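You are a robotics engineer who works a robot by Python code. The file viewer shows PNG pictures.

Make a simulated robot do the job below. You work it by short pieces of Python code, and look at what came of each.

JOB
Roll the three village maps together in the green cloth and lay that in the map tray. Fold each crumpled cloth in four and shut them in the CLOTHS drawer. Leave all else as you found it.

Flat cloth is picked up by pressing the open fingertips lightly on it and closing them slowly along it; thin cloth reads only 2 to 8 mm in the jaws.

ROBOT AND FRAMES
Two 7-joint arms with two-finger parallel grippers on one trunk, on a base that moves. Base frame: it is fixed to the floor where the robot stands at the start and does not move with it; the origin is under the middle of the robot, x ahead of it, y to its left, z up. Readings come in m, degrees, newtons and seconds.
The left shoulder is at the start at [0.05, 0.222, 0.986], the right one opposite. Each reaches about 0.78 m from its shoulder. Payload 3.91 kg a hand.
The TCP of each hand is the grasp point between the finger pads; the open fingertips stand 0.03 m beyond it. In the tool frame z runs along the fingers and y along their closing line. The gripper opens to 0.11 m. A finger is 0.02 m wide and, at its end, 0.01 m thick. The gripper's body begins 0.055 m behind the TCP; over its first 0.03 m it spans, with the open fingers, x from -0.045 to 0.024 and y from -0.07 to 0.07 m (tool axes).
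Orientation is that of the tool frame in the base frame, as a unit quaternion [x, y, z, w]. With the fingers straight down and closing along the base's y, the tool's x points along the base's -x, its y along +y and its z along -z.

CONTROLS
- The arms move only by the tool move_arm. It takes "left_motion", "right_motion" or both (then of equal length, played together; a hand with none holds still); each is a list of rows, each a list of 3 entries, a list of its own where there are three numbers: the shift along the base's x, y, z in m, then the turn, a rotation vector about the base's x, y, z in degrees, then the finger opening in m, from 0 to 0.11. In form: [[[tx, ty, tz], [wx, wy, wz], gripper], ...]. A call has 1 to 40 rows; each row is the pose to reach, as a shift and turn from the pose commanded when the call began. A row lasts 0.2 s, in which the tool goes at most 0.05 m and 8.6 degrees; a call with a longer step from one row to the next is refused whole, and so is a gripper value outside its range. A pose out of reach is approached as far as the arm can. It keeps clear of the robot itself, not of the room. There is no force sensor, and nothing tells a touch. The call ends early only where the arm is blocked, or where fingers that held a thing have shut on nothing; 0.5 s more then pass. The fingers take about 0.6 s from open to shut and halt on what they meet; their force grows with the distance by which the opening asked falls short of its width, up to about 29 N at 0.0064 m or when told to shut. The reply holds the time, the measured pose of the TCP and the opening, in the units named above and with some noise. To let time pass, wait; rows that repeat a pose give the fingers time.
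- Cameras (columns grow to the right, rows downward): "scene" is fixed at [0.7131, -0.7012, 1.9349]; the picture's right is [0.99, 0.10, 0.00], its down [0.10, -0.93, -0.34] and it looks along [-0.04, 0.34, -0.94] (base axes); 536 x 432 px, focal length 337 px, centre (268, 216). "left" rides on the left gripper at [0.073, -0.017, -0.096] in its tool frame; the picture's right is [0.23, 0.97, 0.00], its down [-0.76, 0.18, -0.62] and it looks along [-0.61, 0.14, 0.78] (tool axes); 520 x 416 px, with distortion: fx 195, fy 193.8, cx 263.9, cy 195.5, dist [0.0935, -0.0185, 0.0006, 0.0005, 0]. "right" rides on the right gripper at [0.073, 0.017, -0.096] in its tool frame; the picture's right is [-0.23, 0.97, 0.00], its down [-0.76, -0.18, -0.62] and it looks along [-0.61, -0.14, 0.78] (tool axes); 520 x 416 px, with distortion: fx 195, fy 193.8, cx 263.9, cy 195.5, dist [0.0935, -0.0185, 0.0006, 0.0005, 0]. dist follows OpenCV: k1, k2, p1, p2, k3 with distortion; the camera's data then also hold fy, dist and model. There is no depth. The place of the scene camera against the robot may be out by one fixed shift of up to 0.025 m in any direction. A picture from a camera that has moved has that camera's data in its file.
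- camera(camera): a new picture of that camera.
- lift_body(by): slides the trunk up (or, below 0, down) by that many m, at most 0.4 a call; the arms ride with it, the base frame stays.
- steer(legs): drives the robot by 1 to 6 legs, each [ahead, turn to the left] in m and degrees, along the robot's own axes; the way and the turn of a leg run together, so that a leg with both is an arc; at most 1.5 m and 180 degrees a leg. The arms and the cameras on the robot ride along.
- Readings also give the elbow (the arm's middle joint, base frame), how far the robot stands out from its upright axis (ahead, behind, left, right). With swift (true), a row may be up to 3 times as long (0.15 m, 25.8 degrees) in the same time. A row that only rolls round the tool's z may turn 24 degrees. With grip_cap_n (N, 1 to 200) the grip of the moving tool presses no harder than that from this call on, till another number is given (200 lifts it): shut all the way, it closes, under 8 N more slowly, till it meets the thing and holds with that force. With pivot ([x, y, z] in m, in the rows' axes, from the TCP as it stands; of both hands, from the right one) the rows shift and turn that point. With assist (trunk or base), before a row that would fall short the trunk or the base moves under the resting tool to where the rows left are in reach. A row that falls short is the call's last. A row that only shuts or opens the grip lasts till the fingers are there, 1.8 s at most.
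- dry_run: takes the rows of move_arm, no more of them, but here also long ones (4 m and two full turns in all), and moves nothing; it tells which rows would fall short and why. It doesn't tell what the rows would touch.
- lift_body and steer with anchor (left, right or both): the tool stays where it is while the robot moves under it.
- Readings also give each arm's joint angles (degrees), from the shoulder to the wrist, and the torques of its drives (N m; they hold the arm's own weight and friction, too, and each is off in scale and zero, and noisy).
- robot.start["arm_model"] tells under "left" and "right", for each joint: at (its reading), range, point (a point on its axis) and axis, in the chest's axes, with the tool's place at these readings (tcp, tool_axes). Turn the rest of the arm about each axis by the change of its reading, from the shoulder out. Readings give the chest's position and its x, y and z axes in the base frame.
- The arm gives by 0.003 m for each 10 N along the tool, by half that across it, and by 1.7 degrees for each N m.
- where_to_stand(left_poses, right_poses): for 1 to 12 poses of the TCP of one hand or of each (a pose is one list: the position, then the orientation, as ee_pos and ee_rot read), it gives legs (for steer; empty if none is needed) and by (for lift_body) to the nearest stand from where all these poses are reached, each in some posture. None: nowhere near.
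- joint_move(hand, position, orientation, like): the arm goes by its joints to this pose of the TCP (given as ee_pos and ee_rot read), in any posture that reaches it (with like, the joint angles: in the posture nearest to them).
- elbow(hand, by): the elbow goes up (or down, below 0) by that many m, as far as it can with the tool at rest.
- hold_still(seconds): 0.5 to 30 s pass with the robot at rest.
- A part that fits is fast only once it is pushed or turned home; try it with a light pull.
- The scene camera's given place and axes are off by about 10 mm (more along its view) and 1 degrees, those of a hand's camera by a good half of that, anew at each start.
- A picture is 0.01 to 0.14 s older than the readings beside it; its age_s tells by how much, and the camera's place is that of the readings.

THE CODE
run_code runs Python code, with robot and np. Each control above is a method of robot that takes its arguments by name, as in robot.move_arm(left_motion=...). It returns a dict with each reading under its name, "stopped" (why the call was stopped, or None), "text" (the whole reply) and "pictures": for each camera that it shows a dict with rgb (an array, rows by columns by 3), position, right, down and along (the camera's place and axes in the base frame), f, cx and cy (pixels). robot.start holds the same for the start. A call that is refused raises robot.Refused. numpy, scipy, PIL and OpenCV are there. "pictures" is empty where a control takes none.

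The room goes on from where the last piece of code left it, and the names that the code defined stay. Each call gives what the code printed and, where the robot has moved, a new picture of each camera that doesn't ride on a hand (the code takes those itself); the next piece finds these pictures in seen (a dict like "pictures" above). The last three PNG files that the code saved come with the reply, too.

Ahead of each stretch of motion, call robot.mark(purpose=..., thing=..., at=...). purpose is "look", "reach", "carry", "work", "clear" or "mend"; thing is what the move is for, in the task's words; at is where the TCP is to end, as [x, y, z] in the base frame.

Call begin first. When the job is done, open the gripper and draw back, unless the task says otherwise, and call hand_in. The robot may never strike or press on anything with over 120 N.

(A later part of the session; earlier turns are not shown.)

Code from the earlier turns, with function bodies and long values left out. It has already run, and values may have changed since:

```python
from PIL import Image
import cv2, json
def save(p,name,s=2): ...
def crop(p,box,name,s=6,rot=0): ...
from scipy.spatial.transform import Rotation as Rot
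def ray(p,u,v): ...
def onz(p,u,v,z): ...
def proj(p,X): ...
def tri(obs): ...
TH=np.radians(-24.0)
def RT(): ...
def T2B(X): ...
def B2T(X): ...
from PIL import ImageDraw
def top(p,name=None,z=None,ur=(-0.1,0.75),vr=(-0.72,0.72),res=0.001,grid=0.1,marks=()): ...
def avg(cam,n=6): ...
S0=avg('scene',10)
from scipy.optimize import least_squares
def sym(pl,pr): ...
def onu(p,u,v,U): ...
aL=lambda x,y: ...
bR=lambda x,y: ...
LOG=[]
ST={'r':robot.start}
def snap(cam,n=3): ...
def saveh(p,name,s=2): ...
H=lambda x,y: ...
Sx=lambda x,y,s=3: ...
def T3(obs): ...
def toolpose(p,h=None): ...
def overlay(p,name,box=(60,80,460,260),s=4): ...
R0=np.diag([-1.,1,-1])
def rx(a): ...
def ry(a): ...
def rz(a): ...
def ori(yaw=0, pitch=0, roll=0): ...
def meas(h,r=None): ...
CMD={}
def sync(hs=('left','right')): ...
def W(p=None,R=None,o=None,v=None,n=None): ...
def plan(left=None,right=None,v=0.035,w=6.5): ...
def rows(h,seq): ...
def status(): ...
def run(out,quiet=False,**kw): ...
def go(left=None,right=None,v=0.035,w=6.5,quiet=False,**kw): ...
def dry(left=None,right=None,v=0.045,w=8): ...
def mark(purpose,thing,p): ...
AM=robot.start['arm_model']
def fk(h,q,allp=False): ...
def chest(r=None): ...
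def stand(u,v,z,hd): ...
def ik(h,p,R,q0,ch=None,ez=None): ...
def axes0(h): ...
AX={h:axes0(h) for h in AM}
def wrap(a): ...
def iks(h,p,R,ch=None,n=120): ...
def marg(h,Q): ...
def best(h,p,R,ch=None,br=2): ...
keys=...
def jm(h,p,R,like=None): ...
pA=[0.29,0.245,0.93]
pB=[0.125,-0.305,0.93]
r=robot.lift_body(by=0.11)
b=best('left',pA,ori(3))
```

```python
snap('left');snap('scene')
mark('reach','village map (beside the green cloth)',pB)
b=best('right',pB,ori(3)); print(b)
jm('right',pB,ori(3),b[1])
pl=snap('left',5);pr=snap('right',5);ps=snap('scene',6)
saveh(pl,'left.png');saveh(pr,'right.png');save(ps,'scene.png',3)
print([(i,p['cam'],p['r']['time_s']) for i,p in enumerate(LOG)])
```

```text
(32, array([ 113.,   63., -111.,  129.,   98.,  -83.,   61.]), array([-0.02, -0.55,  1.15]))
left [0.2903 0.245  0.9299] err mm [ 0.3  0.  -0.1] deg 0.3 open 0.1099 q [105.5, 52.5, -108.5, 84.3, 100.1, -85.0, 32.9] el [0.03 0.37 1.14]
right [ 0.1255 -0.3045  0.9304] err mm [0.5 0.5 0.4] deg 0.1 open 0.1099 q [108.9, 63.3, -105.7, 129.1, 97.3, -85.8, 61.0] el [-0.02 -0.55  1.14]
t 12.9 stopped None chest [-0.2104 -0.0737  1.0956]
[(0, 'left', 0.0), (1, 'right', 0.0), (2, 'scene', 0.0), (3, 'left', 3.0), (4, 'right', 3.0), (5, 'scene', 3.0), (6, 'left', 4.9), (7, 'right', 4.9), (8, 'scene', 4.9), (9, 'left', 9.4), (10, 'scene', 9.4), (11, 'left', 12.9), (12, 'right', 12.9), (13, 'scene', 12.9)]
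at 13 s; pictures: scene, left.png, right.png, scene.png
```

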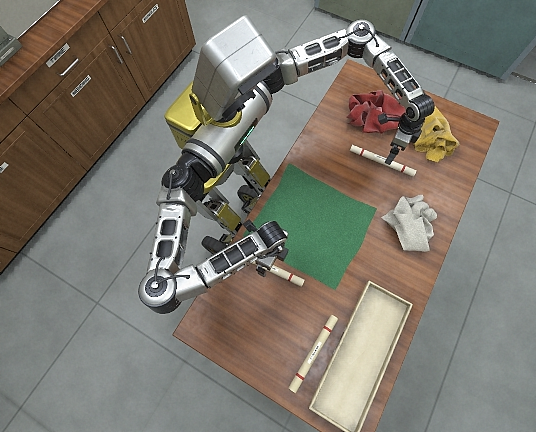

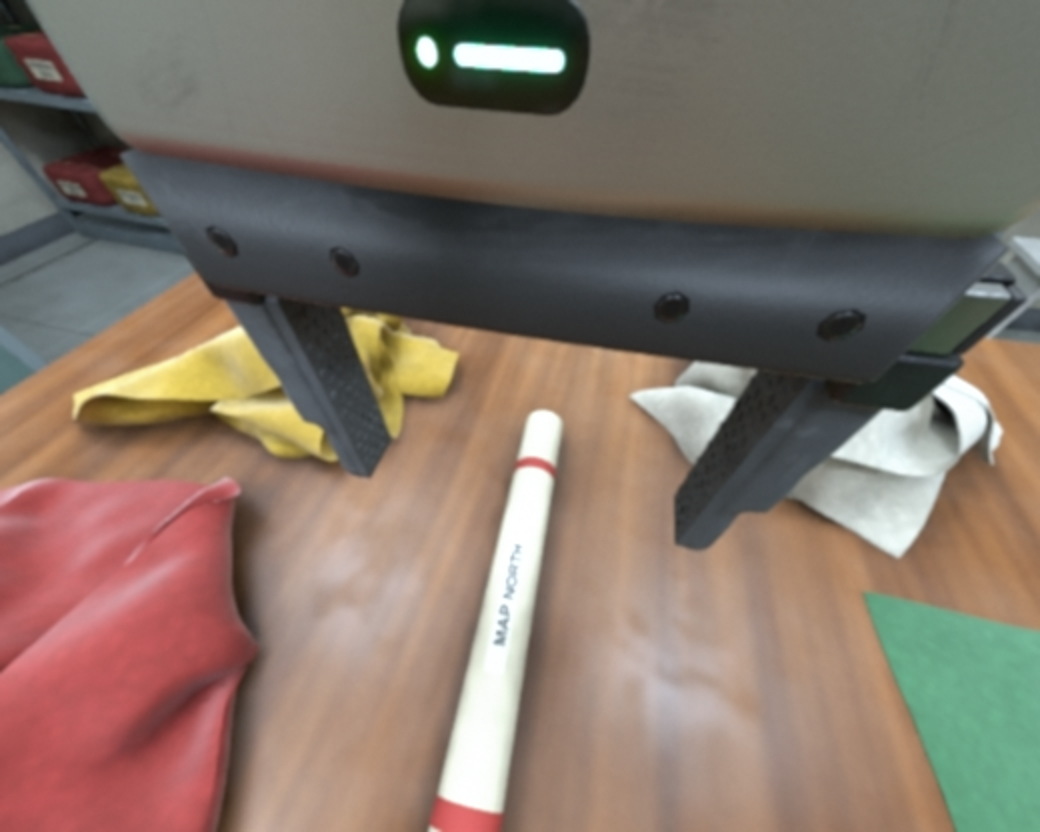

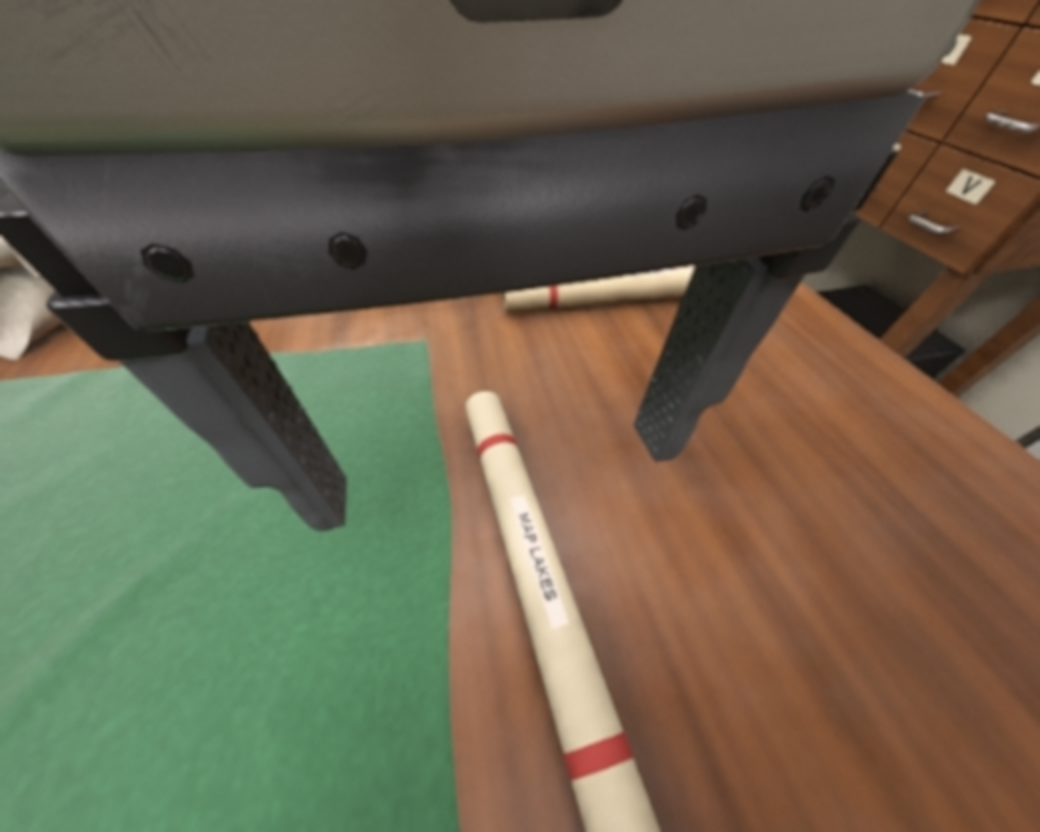

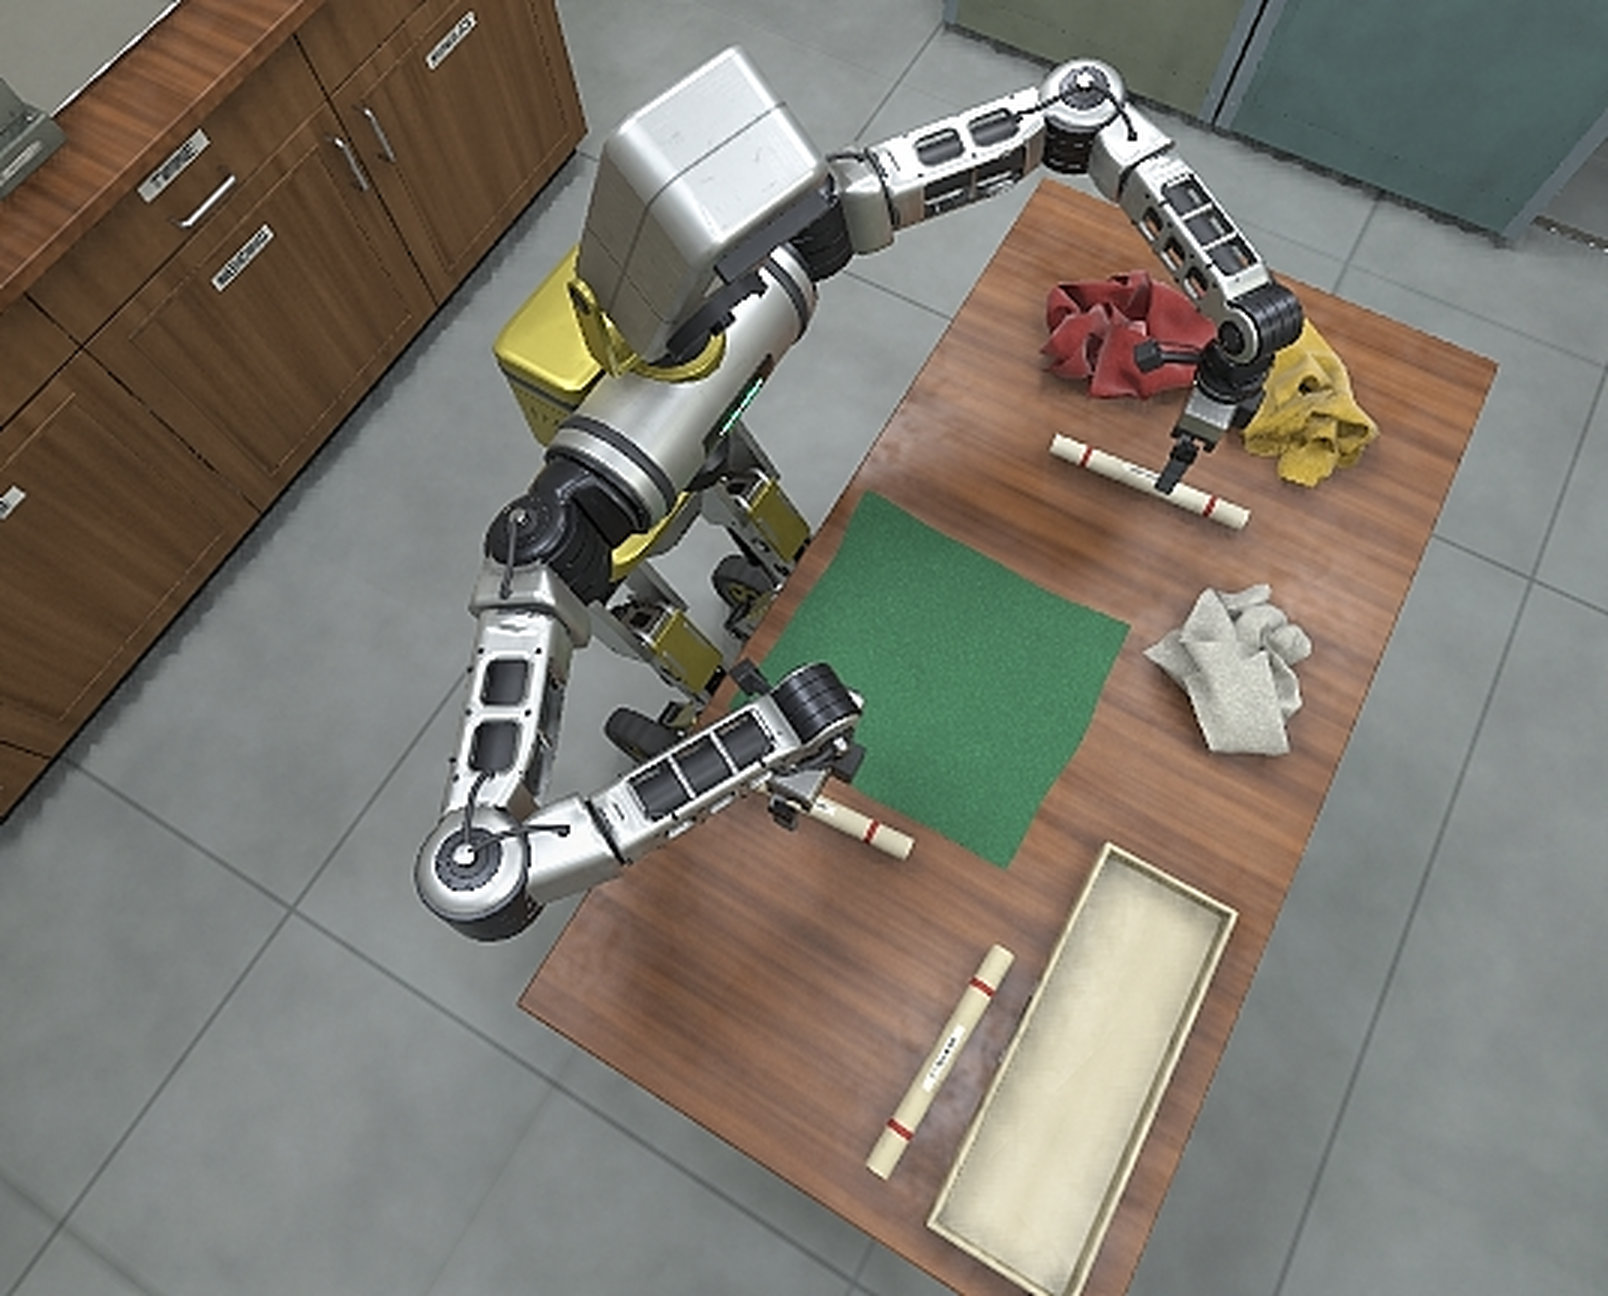

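```python
saveh(LOG[6],'a.png');saveh(LOG[7],'b.png')
```

```text
at 13 s; pictures: a.png, b.png
```

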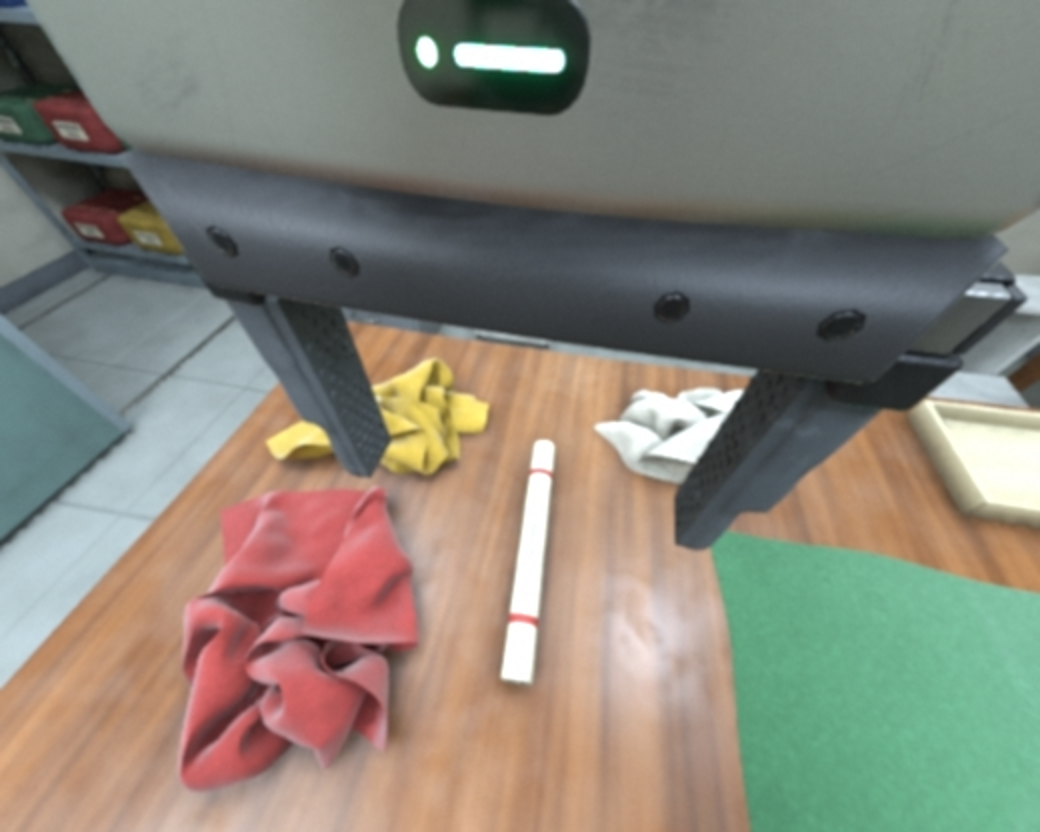

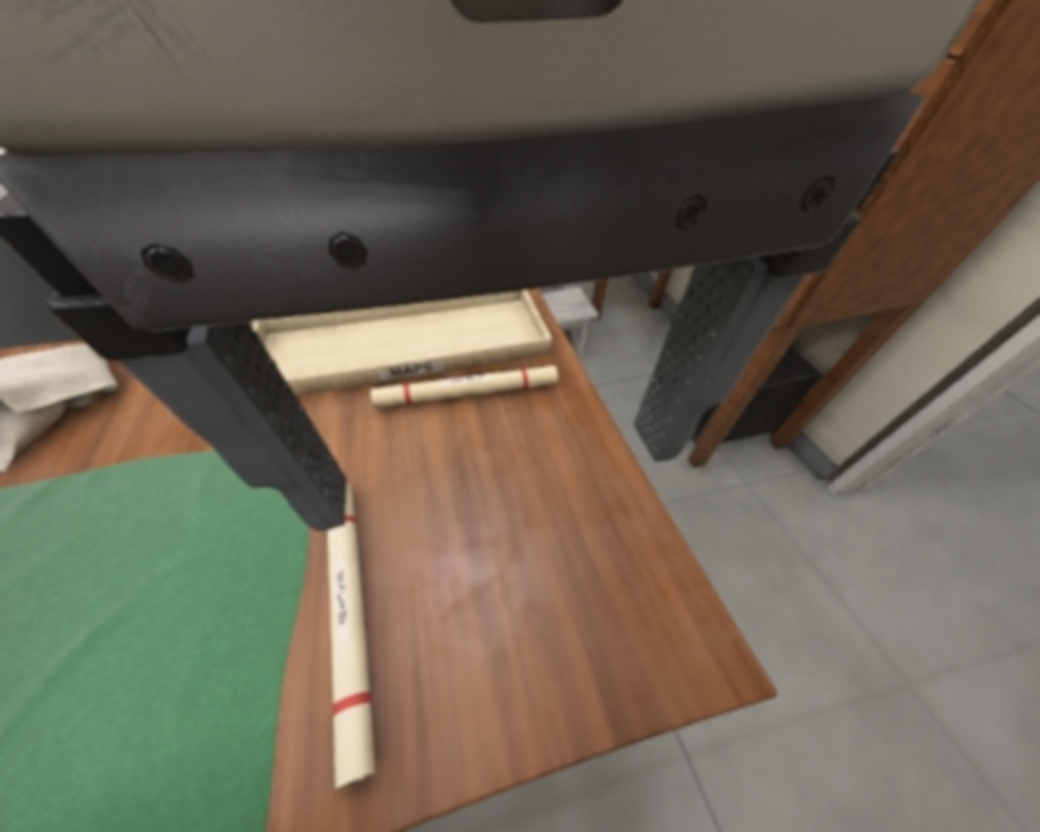

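```python
from scipy.spatial import cKDTree
from scipy import ndimage as ndi
def rays(p,uv):
    uv=np.asarray(uv,float).reshape(-1,2)
    if 'dist' in p:
        K=np.array([[p['f'],0,p['cx']],[0,p['fy'],p['cy']],[0,0,1.]])
        xy=cv2.undistortPointsIter(uv[:,None],K,np.array(p['dist'],float),None,None,(3,100,1e-9))[:,0]
    else: xy=(uv-[p['cx'],p['cy']])/p['f']
    return np.c_[xy,np.ones(len(xy))]
def Mx(p): return np.array([p['right'],p['down'],p['along']])
def corr(p,c):
    q=dict(p); M=Mx(p); q['position']=p['position']+c[:3]@M; M2=Rot.from_rotvec(c[3:6],degrees=True).as_matrix().T@M
    q['right'],q['down'],q['along']=M2; return q
def plane(p,rr,z):
    d=rr@Mx(p); return p['position']+d*((z-p['position'][2])/d[:,2])[:,None]
def edgepts(p,kind):
    s=4; I=cv2.resize(p['rgb'].astype(np.float32),None,fx=s,fy=s,interpolation=cv2.INTER_CUBIC); I=cv2.GaussianBlur(I,(0,0),2)
    F=(I[...,1]-I[...,0]) if kind=='green' else (I[...,0]-I[...,2])
    m=(F>(0 if kind=='green' else 22)).astype(np.uint8)
    if kind=='green': m&=ndi.binary_dilation((I[...,1]-I[...,0]>20)&(I[...,1]-I[...,2]>10),iterations=12)
    cs,_=cv2.findContours(m,cv2.RETR_LIST,cv2.CHAIN_APPROX_NONE); out=[]
    gy,gx=np.gradient(cv2.GaussianBlur(F,(0,0),3)); Y=I.mean(2)
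    for c in cs:
        if len(c)<200: continue
        for x,y in c[::(2 if p['cam']=='scene' else 12),0]:
            n=np.array([gx[y,x],gy[y,x]]); n/=np.linalg.norm(n)+1e-9; ts=np.arange(-12,13.); xs=x+n[0]*ts; ys=y+n[1]*ts
            if xs.min()<4 or ys.min()<4 or xs.max()>I.shape[1]-5 or ys.max()>I.shape[0]-5: continue
            pr_=ndi.map_coordinates(F,[ys,xs],order=1); yy=ndi.map_coordinates(Y,[ys,xs],order=1)
            if kind=='green' and not(pr_[0]<-20 and pr_[-1]>15): continue
            if kind!='green' and not(-25<pr_[0]<8 and pr_[-1]>35 and yy[0]>100): continue
            t=np.interp((pr_[0]+pr_[-1])/2,np.maximum.accumulate(pr_),ts); out.append(((x+n[0]*t+.5)/s-.5,(y+n[1]*t+.5)/s-.5))
    return np.array(out).reshape(-1,2)
S0['cam']='scene'
IM={i:LOG[i] for i in (0,1,3,4,6,7,11,12)}; IM['s']=S0
G={};E={}
for i,p in IM.items():
    g=edgepts(p,'green'); X=B2T(plane(p,rays(p,g),0.785)); k=(X[:,0]>-0.06)&(X[:,0]<0.46)&(X[:,1]>-0.33)&(X[:,1]<0.13); G[i]=g[k]
    e=edgepts(p,'table'); X=B2T(plane(p,rays(p,e),0.785)); D=np.abs(np.c_[X[:,0]+0.01,X[:,0]-0.665,X[:,1]+0.665,X[:,1]-0.665])
    k=(D.min(1)<0.04)&(X[:,0]>-0.06)&(X[:,0]<0.72)&(np.abs(X[:,1])<0.72)&(i not in (0,1)); st=6 if i=='s' else 1; E[i]=(e[k][::st],D.argmin(1)[k][::st])
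    print(i,len(G[i]),np.bincount(E[i][1],minlength=4))
def band(p,uv,rad):
    I=p['rgb'].astype(float); F=np.clip(I[...,0]-I[...,1]-25,0,None)*(I[...,2]>0.8*I[...,1])
    y,x=np.mgrid[:I.shape[0],:I.shape[1]]; w=F*(np.hypot(x-uv[0],y-uv[1])<rad); return np.array([(w*x).sum(),(w*y).sum()])/w.sum()
bands={'An':[('s',Sx(1087,456),5),(3,H(528,573),12),(6,H(523,619),9)],'Af':[('s',Sx(1211,506),5),(3,H(548,405),9),(6,H(541,472),8),(11,H(535,465),13)],
'Bn':[('s',Sx(741,769),5),(4,H(291,679),18),(7,H(351,702),12),(12,H(599,755),22)],'Bf':[('s',Sx(872,832),5),(12,H(496,443),12)],
'Cl':[('s',Sx(982,987),5),(4,H(385,323),7),(7,H(407,392),6),(12,H(554,296),7)],'Cr':[('s',Sx(900,1129),5),(4,H(528,308),7),(7,H(525,378),6)]}
BO={k:[(i,band(IM[i],uv,r_)) for i,uv,r_ in v] for k,v in bands.items()}
for k in BO: print(k,[(np.array(b[1])-a[1]).round(1) for a,b in zip(bands[k],BO[k])])
def fz(p,uvs,name,r=22,s=10):
    T=[]
    for u,v in uvs:
        u0,v0=int(u)-r,int(v)-r; a=p['rgb'][v0:v0+2*r,u0:u0+2*r]; a=(255*(a/255.)**0.7).astype(np.uint8)
        I=Image.fromarray(a).resize((2*r*s,2*r*s),Image.BICUBIC); d=ImageDraw.Draw(I,'RGBA')
        for k in range(2*r):
            if (u0+k)%5==0: d.line([((k+.5)*s,0),((k+.5)*s,2*r*s)],fill=(255,255,0,70)); d.text(((k+.5)*s,0),str(u0+k),fill=(255,0,0,255))
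            if (v0+k)%5==0: d.line([(0,(k+.5)*s),(2*r*s,(k+.5)*s)],fill=(255,255,0,70)); d.text((0,(k+.5)*s),str(v0+k),fill=(255,0,0,255))
        T.append(np.array(I))
    T=np.hstack(T)
    if name: Image.fromarray(T).save(name)
    return T
Image.fromarray(np.vstack([np.hstack([fz(LOG[11],[(178,157),(333,187)],None),fz(LOG[12],[(193,197),(352,164)],None)]),
 np.hstack([fz(LOG[2],[(219,52)],None),fz(LOG[5],[(362,132)],None),fz(LOG[13],[(389,156)],None),fz(LOG[8],[(362,112)],None)])])).save('a.png')
```

```text
0 24 [0 0 0 0]
1 36 [0 0 0 0]
3 91 [ 0  0  0 38]
4 80 [11  0  6  0]
6 98 [ 0 11  0 46]
7 85 [ 1  0 13  0]
11 67 [ 0  9  0 25]
12 127 [0 0 0 0]
s 667 [103 102  47  51]
An [array([ 0.2, -1.1]), array([ 0.3, -0.1]), array([0.4, 0.3])]
Af [array([-0.1, -0.8]), array([ 0.3, -0.4]), array([0.5, 0.3]), array([-0.1,  0.7])]
Bn [array([-0.2, -0.3]), array([1.5, 0.8]), array([0.7, 0.1]), array([ 0.7, -0.6])]
Bf [array([-0.1, -0.7]), array([0.7, 0.9])]
Cl [array([ 0.1, -0.2]), array([0.2, 2. ]), array([0.3, 0.6]), array([0.4, 1.9])]
Cr [array([-0.1,  0.1]), array([0.4, 1.7]), array([0.3, 1.2])]
at 13 s; pictures: a.png
```

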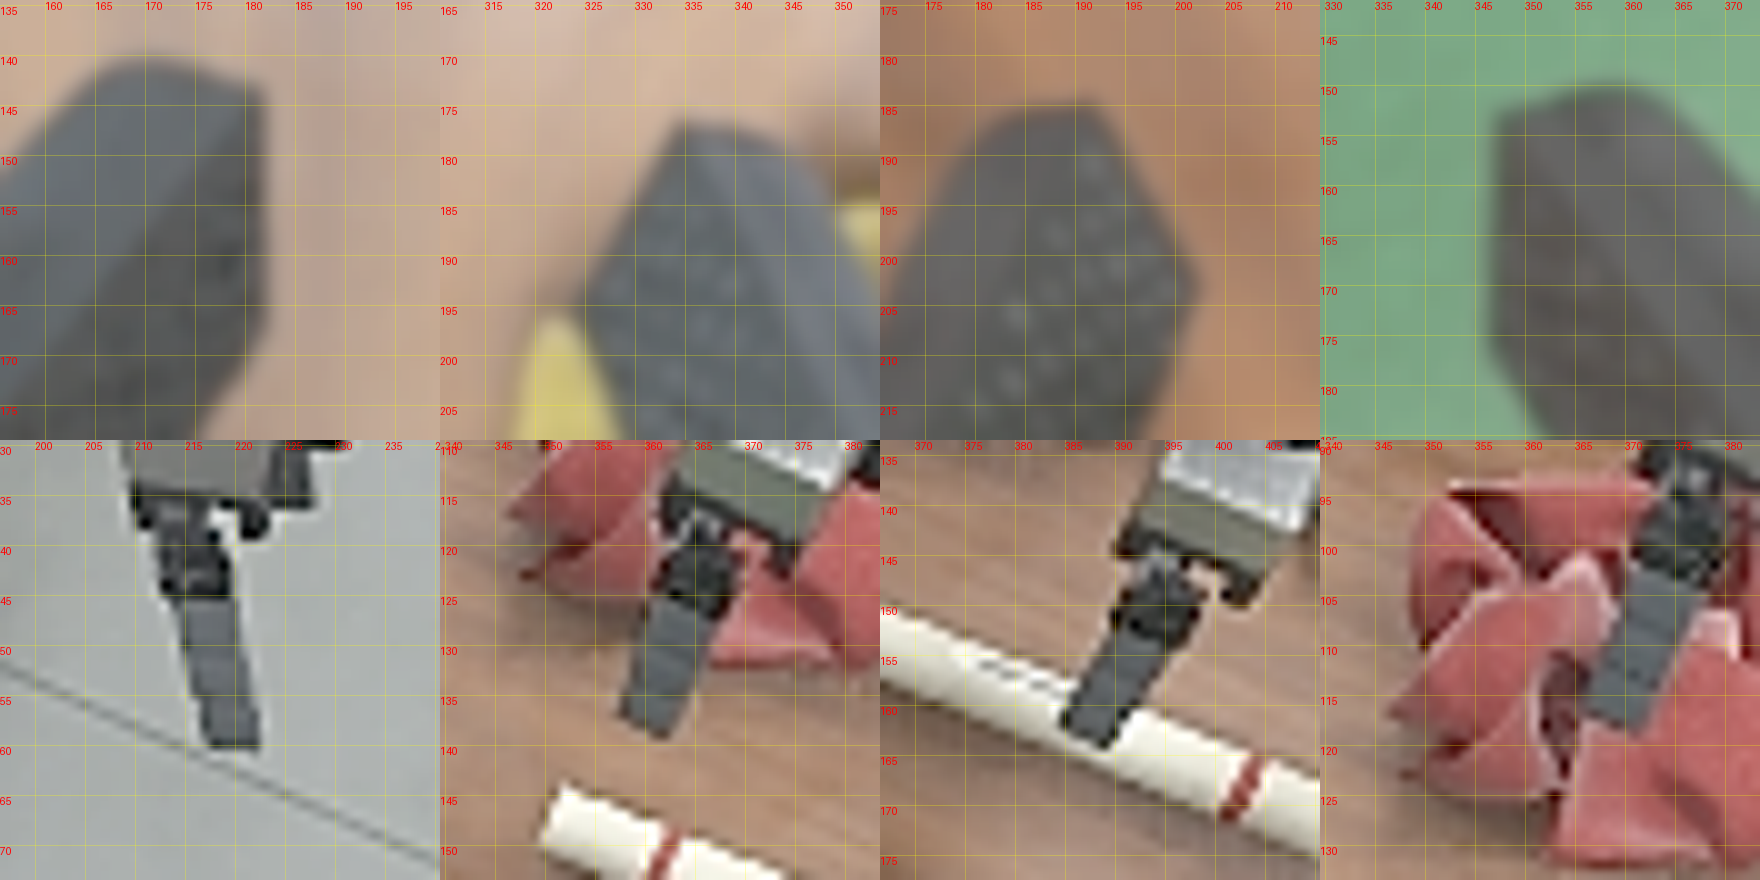

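```python
def edgepts2(p):
    return edgepts(p,'table')
TIP=[(LOG[11],'left',[1,-1],(182.2,143.2)),(LOG[11],'left',[-1,-1],(182.3,166.8)),(LOG[11],'left',[1,1],(334,176.2)),(LOG[11],'left',[-1,1],(323.8,194.8)),
(LOG[12],'right',[1,-1],(192,184.3)),(LOG[12],'right',[-1,-1],(202.7,202.8)),(LOG[12],'right',[1,1],(346.8,152.6)),(LOG[12],'right',[-1,1],(346.2,177))]
STIP=[(LOG[2],'left',[0,-0.063,0.029],(218.7,60.3)),(LOG[5],'left',[0,-0.063,0.029],(359.7,138.5)),(LOG[13],'left',[0,-0.063,0.029],(386.2,163.5)),(LOG[8],'left',[0,-0.063,0.029],(358.4,118))]
CORN=[(4,H(872,671)),(7,H(777,693)),('s',Sx(518,1004))]
RG={i:rays(IM[i],G[i]) for i in IM}; RE={i:rays(IM[i],E[i][0]) if len(E[i][0]) else None for i in IM}
bn=list(BO); CI={'left':0,'right':6,'scene':12}
def res(x,det=False):
    C=lambda p: corr(p,x[CI[p['cam']]:CI[p['cam']]+6]); z=x[18]; u0,u1,v0,v1,an=x[19:24]; fw=x[24]; rad=x[25]; B=x[26:38].reshape(6,2); out={}
    out['prior']=np.r_[x[0:3]/0.004,x[3:6]/0.6,x[6:9]/0.004,x[9:12]/0.6,x[12:15]/0.016,x[15:18]/0.9,(fw-0.0098)/0.0005,(rad-0.0135)/0.0007]
    ref=plane(C(S0),RG['s'],z+0.002)[:,:2]; tr=cKDTree(ref)
    for i,p in IM.items():
        q=C(p)
        if i!='s':
            X=plane(q,RG[i],z+0.002); _,nb=tr.query(X[:,:2],12); N=ref[nb]; m=N.mean(1); cov=np.einsum('nki,nkj->nij',N-m[:,None],N-m[:,None]); a=0.5*np.arctan2(2*cov[:,0,1],cov[:,0,0]-cov[:,1,1]); nr=np.c_[-np.sin(a),np.cos(a)]
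            nr*=np.sign(((m-ref.mean(0))*nr).sum(1))[:,None]
            d=((X[:,:2]-m)*nr).sum(1)+x[38]; sc=np.linalg.norm(X-q['position'],axis=1)**2/(q['position'][2]-z)/195
            out['g%s'%i]=d/np.hypot(0.001,0.5*sc)/3
        if RE[i] is not None:
            Xb=plane(q,RE[i],z); X=B2T(Xb)@rz(an); k=E[i][1]; d=np.where(k<2,X[:,0],X[:,1])-np.array([u0,u1,v0,v1])[k]
            sc=np.linalg.norm(Xb-q['position'],axis=1)**2/(q['position'][2]-z)/q['f']; out['e%s'%i]=d/(0.5*sc)/3
    for j,k in enumerate(bn):
        ax=B[j^1]-B[j]; ax=RT()@np.r_[ax/np.linalg.norm(ax),0]; c=T2B([*B[j],z+rad]); rr=[]
        for i,uv in BO[k]:
            q=C(IM[i]); d=q['position']-c; d-=ax*(d@ax); d/=np.linalg.norm(d); rr.append((proj(q,c+0.785*rad*d)[0]-uv)/0.6)
        out[k]=np.concatenate(rr)
    rr=[]
    for p,h,sg,uv in TIP:
        t,R=toolpose(p,h); rr.append((proj(C(p),R@[sg[0]*fw,sg[1]*0.055,0.03]+t)[0]-uv)/0.6)
    out['tip']=np.concatenate(rr); rr=[]
    for p,h,pt,uv in STIP:
        t,R=toolpose(p,h); rr.append((proj(C(p),R@pt+t)[0]-uv)/0.5)
    out['stip']=np.concatenate(rr)
    out['corn']=np.concatenate([(proj(C(IM[i]),T2B(rz(an)@[u0,v0,z]))[0]-uv)/0.8 for i,uv in CORN])
    return out if det else np.concatenate(list(out.values()))
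x0=np.r_[np.zeros(18),0.785,-0.01,0.665,-0.665,0.665,0,0.0098,0.0135,[0.22,0.24,0.39,0.25,0.06,-0.31,0.23,-0.30,0.42,-0.39,0.41,-0.56],0]
xs=np.r_[[.001]*3,[.1]*3,[.001]*3,[.1]*3,[.001]*3,[.1]*3,[.001]*5,.1,[.001]*15]
sol=least_squares(res,x0,x_scale=xs,loss='soft_l1',diff_step=None); x=sol.x
sd=np.sqrt(np.diag(np.linalg.inv(sol.jac.T@sol.jac)))
print(x[:18].reshape(3,6));print(sd[:18].reshape(3,6));print(x[18:26],sd[18:26]);print(x[26:38].reshape(6,2),x[38])
print({k:round(float(np.sqrt(np.mean(v**2))),2) for k,v in res(x,True).items()})
```

```text
[[ 0.0034 -0.0032 -0.0019 -0.3006  0.0098 -0.4787]
 [-0.0022 -0.0094  0.0017 -0.413  -0.1713  0.2072]
 [-0.0064  0.0007  0.0182  0.809  -1.3705 -1.1212]]
[[0.0005 0.0005 0.0006 0.1544 0.1658 0.1322]
 [0.0005 0.0005 0.0006 0.172  0.1705 0.1164]
 [0.005  0.0042 0.0023 0.1993 0.2368 0.1129]]
[ 0.7968 -0.0406  0.6152 -0.6588  0.6393  1.3432  0.0094  0.016 ] [0.001  0.0011 0.0017 0.0015 0.0025 0.1299 0.0002 0.001 ]
[[ 0.1963  0.2382]
 [ 0.3544  0.2516]
 [ 0.0424 -0.326 ]
 [ 0.1998 -0.3122]
 [ 0.3833 -0.3922]
 [ 0.3777 -0.552 ]] -0.0004981723394811386
{'prior': 1.19, 'g0': 0.13, 'g1': 0.18, 'g3': 0.05, 'e3': 0.05, 'g4': 0.08, 'e4': 12.19, 'g6': 0.05, 'e6': 0.55, 'g7': 0.1, 'e7': 4.29, 'g11': 0.17, 'e11': 0.15, 'g12': 0.2, 'es': 0.99, 'An': 0.85, 'Af': 0.58, 'Bn': 1.36, 'Bf': 1.03, 'Cl': 1.28, 'Cr': 1.07, 'tip': 0.5, 'stip': 7.1, 'corn': 0.82}
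at 13 s; pictures: none, as the robot has not moved
```

```python
d=res(x,True); print(d['stip']*0.5); print(d['e4'].round(1),d['e7'].round(1),d['es'].round(1)); print(d['prior'].round(1)); print(d['tip']*0.6)
for k in bn: print(k,d[k]*0.6)
for p,h,pt,uv in STIP:
    t,R=toolpose(p,h); print(uv,proj(p,R@pt+t),proj(corr(p,x[12:18]),R@pt+t))
```

```text
[ 0.4934 -0.5441 -0.3214 -0.9903  0.2306 -1.0146  9.8068 -1.353 ]
[ 0.   0.  -2.1  0.   0.1  0.  18.7 17.9 17.2 16.4 15.7 14.9 14.2 13.5 12.8 12.  11.3] [-0.1  0.1  0.1  0.1  0.1  0.   0.1  0.1  0.1  0.1  0.   0.   0.  16. ] [ 3.6  3.8  4.2  4.5  4.7  4.9  4.8  4.8  4.8  4.8  4.5  4.2  3.7  3.5  3.4 -0.3 -0.3 -0.4 -0.3 -0.3 -0.3 -0.3 -0.3 -0.3 -0.3 -0.3 -0.3 -0.4 -0.4
 -0.4 -0.4 -0.4 -0.4 -0.4 -0.4 -0.4 -0.4 -0.4 -0.4 -0.5 -0.5 -0.5 -0.5 -0.5 -0.5 -0.5 -0.5 -0.5 -0.5 -0.5 -0.4 -0.4 -0.5 -0.5 -0.5 -0.5 -0.4 -0.4
 -0.4 -0.4 -0.4 -0.4 -0.4 -0.4 -0.4 -0.4 -0.4 -0.4 -0.4 -0.4 -0.4 -0.5 -0.4 -0.4 -0.4 -0.5 -0.5 -0.4 -0.5 -0.4 -0.5 -0.5 -0.5 -0.6 -0.5 -0.5 -0.4
 -0.5 -0.5 -0.4 -0.4 -0.4 -0.4 -0.3 -0.3 -0.3 -0.3 -0.4 -0.4 -0.3 -0.4 -0.3 -0.3 -0.2 -0.2 -0.3 -0.2 -0.2 -0.2 -0.2 -0.1 -0.1 -0.1 -0.1 -0.1 -0.1
 -0.1 -0.1 -0.1 -0.1 -0.1 -0.   0.   0.   0.   0.  -0.  -0.  -0.   0.   0.   0.   0.   0.   0.  -0.  -0.1 -0.1 -0.  -0.1 -0.1 -0.1 -0.1 -0.1 -0.1
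 -0.1 -0.1 -0.1 -0.1 -0.1  0.1  0.1  0.1  0.1  0.1  0.1  0.1  0.1  0.1  0.1  0.1  0.1  0.1  0.1  0.1  0.   0.1  0.1  0.1  0.1  0.1  0.1  0.   0.1
  0.1  0.1  0.   0.   0.   0.   0.  -0.  -0.  -0.   0.   0.  -0.  -0.  -0.  -0.  -0.1 -0.  -0.  -0.  -0.1 -0.  -0.  -0.  -0.  -0.1 -0.  -0.  -0.
 -0.  -0.  -0.  -0.  -0.  -0.  -0.  -0.  -0.  -0.  -0.  -0.  -0.  -0.   0.  -0.1 -0.  -0.  -0.  -0.  -0.1 -0.  -0.1 -0.1 -0.  -0.1 -0.  -0.1 -0.
 -0.1 -0.1 -0.1 -0.1 -0.1 -0.1 -0.1 -0.1 -0.1 -0.1 -0.1 -0.1 -0.1 -0.1 -0.1 -0.1 -0.1 -0.1 -0.1 -0.1 -0.5  0.1  0.   0.1  0.   0.1  0.   0.1 -0.
  0.   0.   0.1  0.   0.   0.  -0.   0.  -0.   0.  -0.   0.  -0.1 -0.  -0.   0.  -0.   0.  -0.  -0.1  0.  -0.   0.  -0.   0.  -0.   0.  -0.  -0.
  0.   0.   0.   0.   0.1  0.   0.1  0.1  0.1  0.1  0.1  0.1  0.1]
[ 0.8 -0.8 -0.5 -0.5  0.  -0.8 -0.6 -2.4  0.4 -0.7 -0.3  0.3 -0.4  0.   1.1  0.9 -1.5 -1.2 -0.8  3.5]
[-0.2213 -0.3423  0.4397  0.0241  0.1446 -0.1587 -0.4452  0.1952  0.0241  0.046   0.2334  0.1248 -0.137   0.234  -0.4358 -0.6775]
An [-0.6728  0.9561  0.2339  0.3178 -0.0265 -0.2235]
Af [-0.8079  0.4686 -0.0862  0.1947  0.0085 -0.0166  0.1986  0.0687]
Bn [-0.5277 -0.1715 -0.8513  0.9691 -0.1582  0.2951  1.4184 -1.0931]
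Bf [-1.1884  0.2214  0.1983  0.1511]
Cl [ 0.5582  0.2252 -0.4606 -1.7089 -0.1998 -0.9292  0.491   0.3296]
Cr [ 0.8492  0.5423  0.0437 -1.0718 -0.075  -0.5522]
(218.7, 60.3) [[206.6126  56.9508]] [[219.1934  59.7559]]
(359.7, 138.5) [[346.2875 132.8626]] [[359.3786 137.5097]]
(386.2, 163.5) [[373.1035 156.9745]] [[386.4306 162.4854]]
(358.4, 118) [[354.2397 112.3885]] [[368.2068 116.647 ]]
at 13 s; pictures: none, as the robot has not moved
```

```python
STIP[3]=(LOG[8],'left',[0,-0.063,0.029],(368.6,118))
for i in IM:
    if RE[i] is not None:
        k=np.abs(d['e%s'%i])<1.5; E[i]=(E[i][0][k],E[i][1][k]); RE[i]=RE[i][k]
sol=least_squares(res,x,x_scale=xs,loss='soft_l1'); x=sol.x
sd=np.sqrt(np.diag(np.linalg.inv(sol.jac.T@sol.jac)))
print(x[:18].reshape(3,6));print(sd[:18].reshape(3,6));print(x[18:26],sd[18:26]);print(x[26:38].reshape(6,2),x[38])
d=res(x,True);print({k:round(float(np.sqrt(np.mean(v**2))),2) for k,v in d.items()}); print(d['stip']*.5)
```

```text
[[ 0.0034 -0.0031 -0.0018 -0.231  -0.0173 -0.3657]
 [-0.0011 -0.0089  0.0019 -0.1995 -0.5722  0.3381]
 [-0.0083 -0.0008  0.0165  0.7459 -1.3499 -1.0971]]
[[0.0005 0.0005 0.0006 0.1526 0.1641 0.1265]
 [0.0005 0.0005 0.0006 0.1569 0.1652 0.1155]
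 [0.0043 0.0039 0.0024 0.1872 0.2084 0.1018]]
[ 0.7962 -0.0446  0.6147 -0.6602  0.6398  1.4089  0.0094  0.0161] [0.001  0.0011 0.0017 0.0015 0.0025 0.1196 0.0002 0.0009]
[[ 0.1961  0.2383]
 [ 0.3543  0.2515]
 [ 0.0422 -0.3264]
 [ 0.1995 -0.3128]
 [ 0.382  -0.3943]
 [ 0.376  -0.5541]] -0.0004310074219727478
{'prior': 1.2, 'g0': 0.1, 'g1': 0.16, 'g3': 0.05, 'e3': 0.04, 'g4': 0.08, 'e4': 0.06, 'g6': 0.05, 'e6': 0.21, 'g7': 0.09, 'e7': 0.13, 'g11': 0.18, 'e11': 0.13, 'g12': 0.17, 'es': 0.1, 'An': 0.84, 'Af': 0.56, 'Bn': 0.88, 'Bf': 0.85, 'Cl': 1.1, 'Cr': 0.89, 'tip': 0.59, 'stip': 1.37, 'corn': 0.92}
[ 0.8628 -0.3409 -0.0147 -0.8126  0.4867 -0.8934 -0.0576 -1.094 ]
at 13 s; pictures: none, as the robot has not moved
```

```python
CAL={'left':x[0:6].copy(),'right':x[6:12].copy(),'scene':x[12:18].copy()}
cmdB={h:(T2B(CMD[h][0]),RT()@CMD[h][1]) for h in CMD}
Bold=T2B(np.c_[x[26:38].reshape(6,2),np.zeros(6)])
O=T2B(rz(x[23])@[x[19],(x[21]+x[22])/2,0]); TH=TH+np.radians(x[23]); ZT=0.796
for h in CMD: CMD[h][0]=B2T(cmdB[h][0]); CMD[h][1]=RT().T@cmdB[h][1]
print(O,np.degrees(TH)); print(dict(zip(bn,B2T(Bold)[:,:2]))); status()
def cal(p): return corr(p,CAL[p['cam']])
def look(cam,n=3): return cal(snap(cam,n))
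def pt(p,uv,z=None): return B2T(onz(p,uv[0],uv[1],ZT if z is None else z))
top(cal(S0),'top.png',ur=(-0.05,0.7),vr=(-0.7,0.7))
top(cal(LOG[11]),'a.png',z=ZT+0.014,ur=(0.15,0.55),vr=(0.0,0.45),res=0.0005,grid=0.05)
top(cal(LOG[12]),'b.png',z=ZT+0.014,ur=(0.0,0.45),vr=(-0.5,-0.05),res=0.0005,grid=0.05);
```

```text
[ 0.6305 -0.1076  0.    ] -22.59111486354592
{'An': array([0.2465, 0.2436]), 'Af': array([0.405, 0.253]), 'Bn': array([ 0.0787, -0.3172]), 'Bf': array([ 0.2364, -0.3074]), 'Cl': array([ 0.4168, -0.3934]), 'Cr': array([ 0.4068, -0.5529])}
left [0.3408 0.248  0.9299] err mm [ 0.3 -0.  -0.1] deg 0.3 open 0.1099 q [105.5, 52.5, -108.5, 84.3, 100.1, -85.0, 32.9] el [0.09 0.38 1.14]
right [ 0.1626 -0.2973  0.9304] err mm [0.5 0.5 0.4] deg 0.1 open 0.1099 q [108.9, 63.3, -105.7, 129.1, 97.3, -85.8, 61.0] el [ 0.01 -0.54  1.14]
t 12.9 stopped None chest [-0.1675 -0.0583  1.0956]
at 13 s; pictures: top.png, a.png, b.png
```

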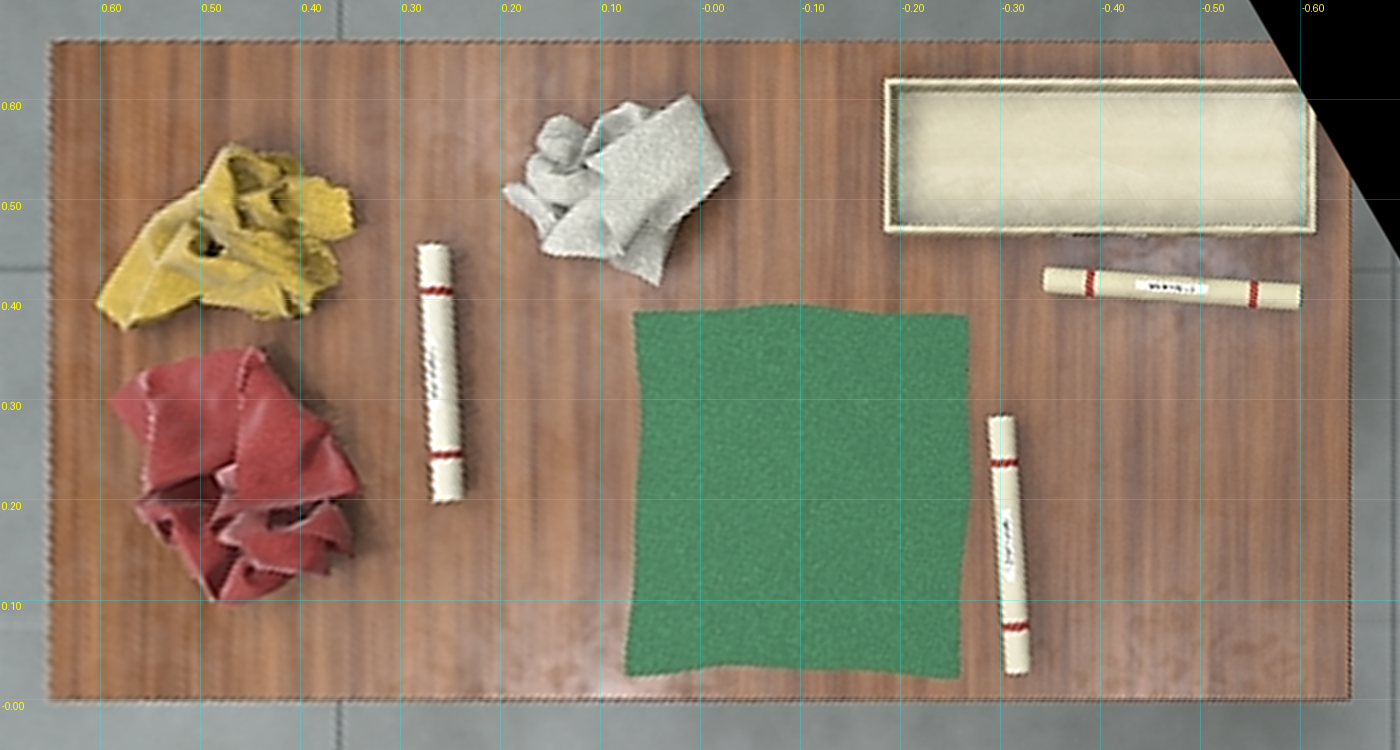

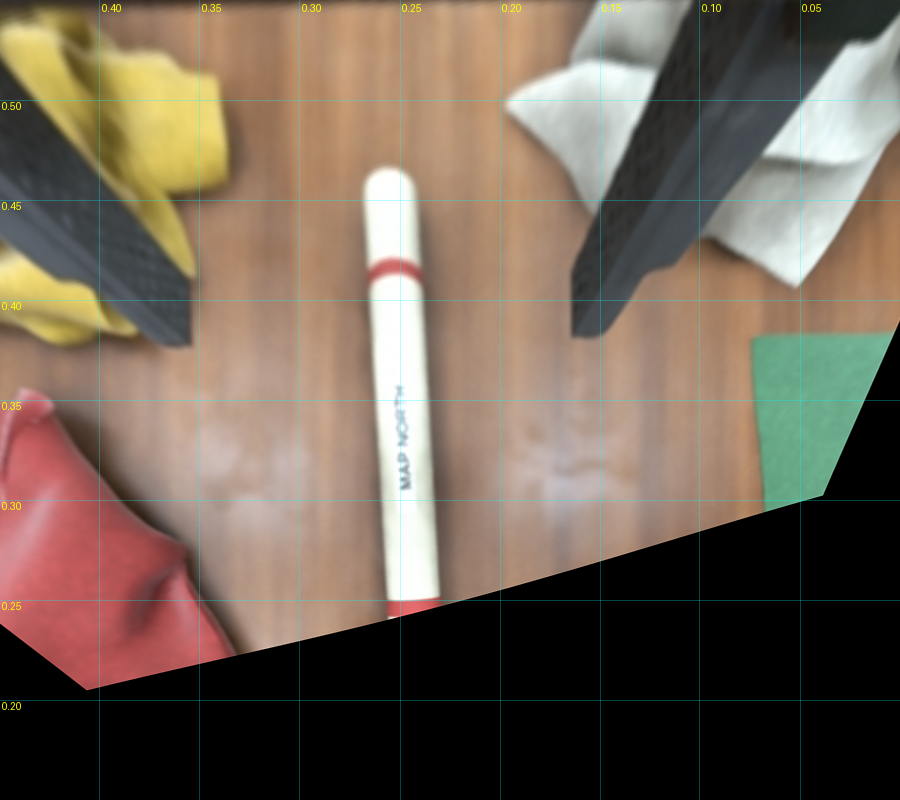

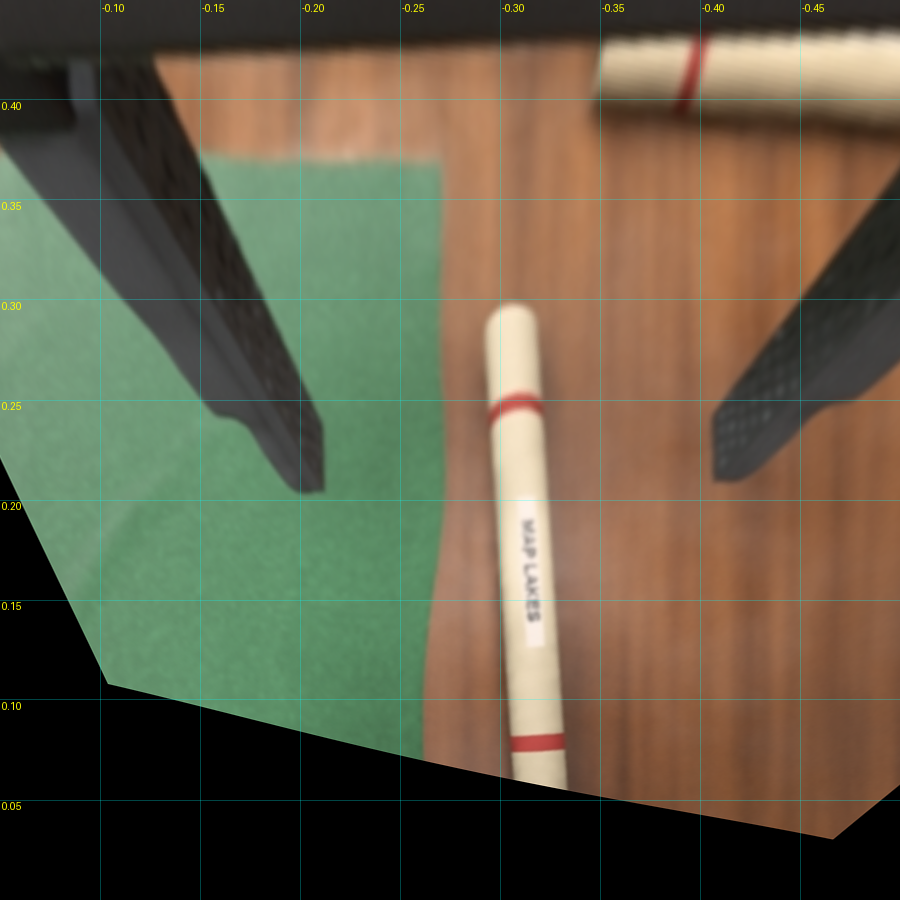

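```python
gA=np.array([0.326,0.248,ZT+0.034]); gB=np.array([0.158,-0.3128,ZT+0.034])
mark('reach','village maps',gB)
go(left=[W(gA+[0,0,0.035],ori(3.4),0.056),W(gA,v=0.02)],right=[W(gB+[0,0,0.035],ori(3.6),0.056),W(gB,v=0.02)])
pl=look('left');pr=look('right');snap('scene')
go(left=[W(o=0.0,n=1)],right=[W(o=0.0,n=1)],grip_cap_n=10)
pl2=look('left');pr2=look('right')
def two(a,b,name,s=1.6):
    f=lambda p:np.array(Image.fromarray(p['rgb']).rotate(180).resize((int(520*s),int(416*s)),Image.BICUBIC))
    Image.fromarray(np.hstack([f(a),f(b)])).save(name)
two(pl,pr,'a.png');two(pl2,pr2,'b.png')
```

```text
!! None {"left joints allow a turn about the tool's z of": [210.0, -130.0], "right joints allow a turn about the tool's z of": [110.0, -230.0]}
left [0.3262 0.2481 0.8301] err mm [0.2 0.1 0.1] deg 0.3 open 0.0562 q [96.6, 53.1, -113.8, 86.9, 95.4, -72.0, 37.0] el [0.09 0.38 1.11]
right [ 0.1583 -0.3125  0.8301] err mm [0.3 0.3 0.1] deg 0.3 open 0.0564 q [97.7, 64.4, -115.3, 127.8, 81.2, -73.6, 58.9] el [ 0.01 -0.55  1.1 ]
t 14.2 stopped None chest [-0.1677 -0.0585  1.094 ]
!! None {"left joints allow a turn about the tool's z of": [210.0, -130.0], "right joints allow a turn about the tool's z of": [110.0, -230.0]}
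left [0.3263 0.2479 0.8301] err mm [ 0.3 -0.1  0.1] deg 0.3 open 0.0276 q [96.7, 53.1, -113.8, 86.9, 95.4, -72.0, 37.0] el [0.09 0.38 1.11]
right [ 0.1584 -0.3126  0.83  ] err mm [ 0.4  0.2 -0. ] deg 0.3 open 0.0276 q [97.7, 64.4, -115.3, 127.8, 81.1, -73.6, 58.9] el [ 0.01 -0.55  1.1 ]
t 16.7 stopped None chest [-0.1675 -0.0584  1.0939]
at 17 s; pictures: scene, a.png, b.png
```

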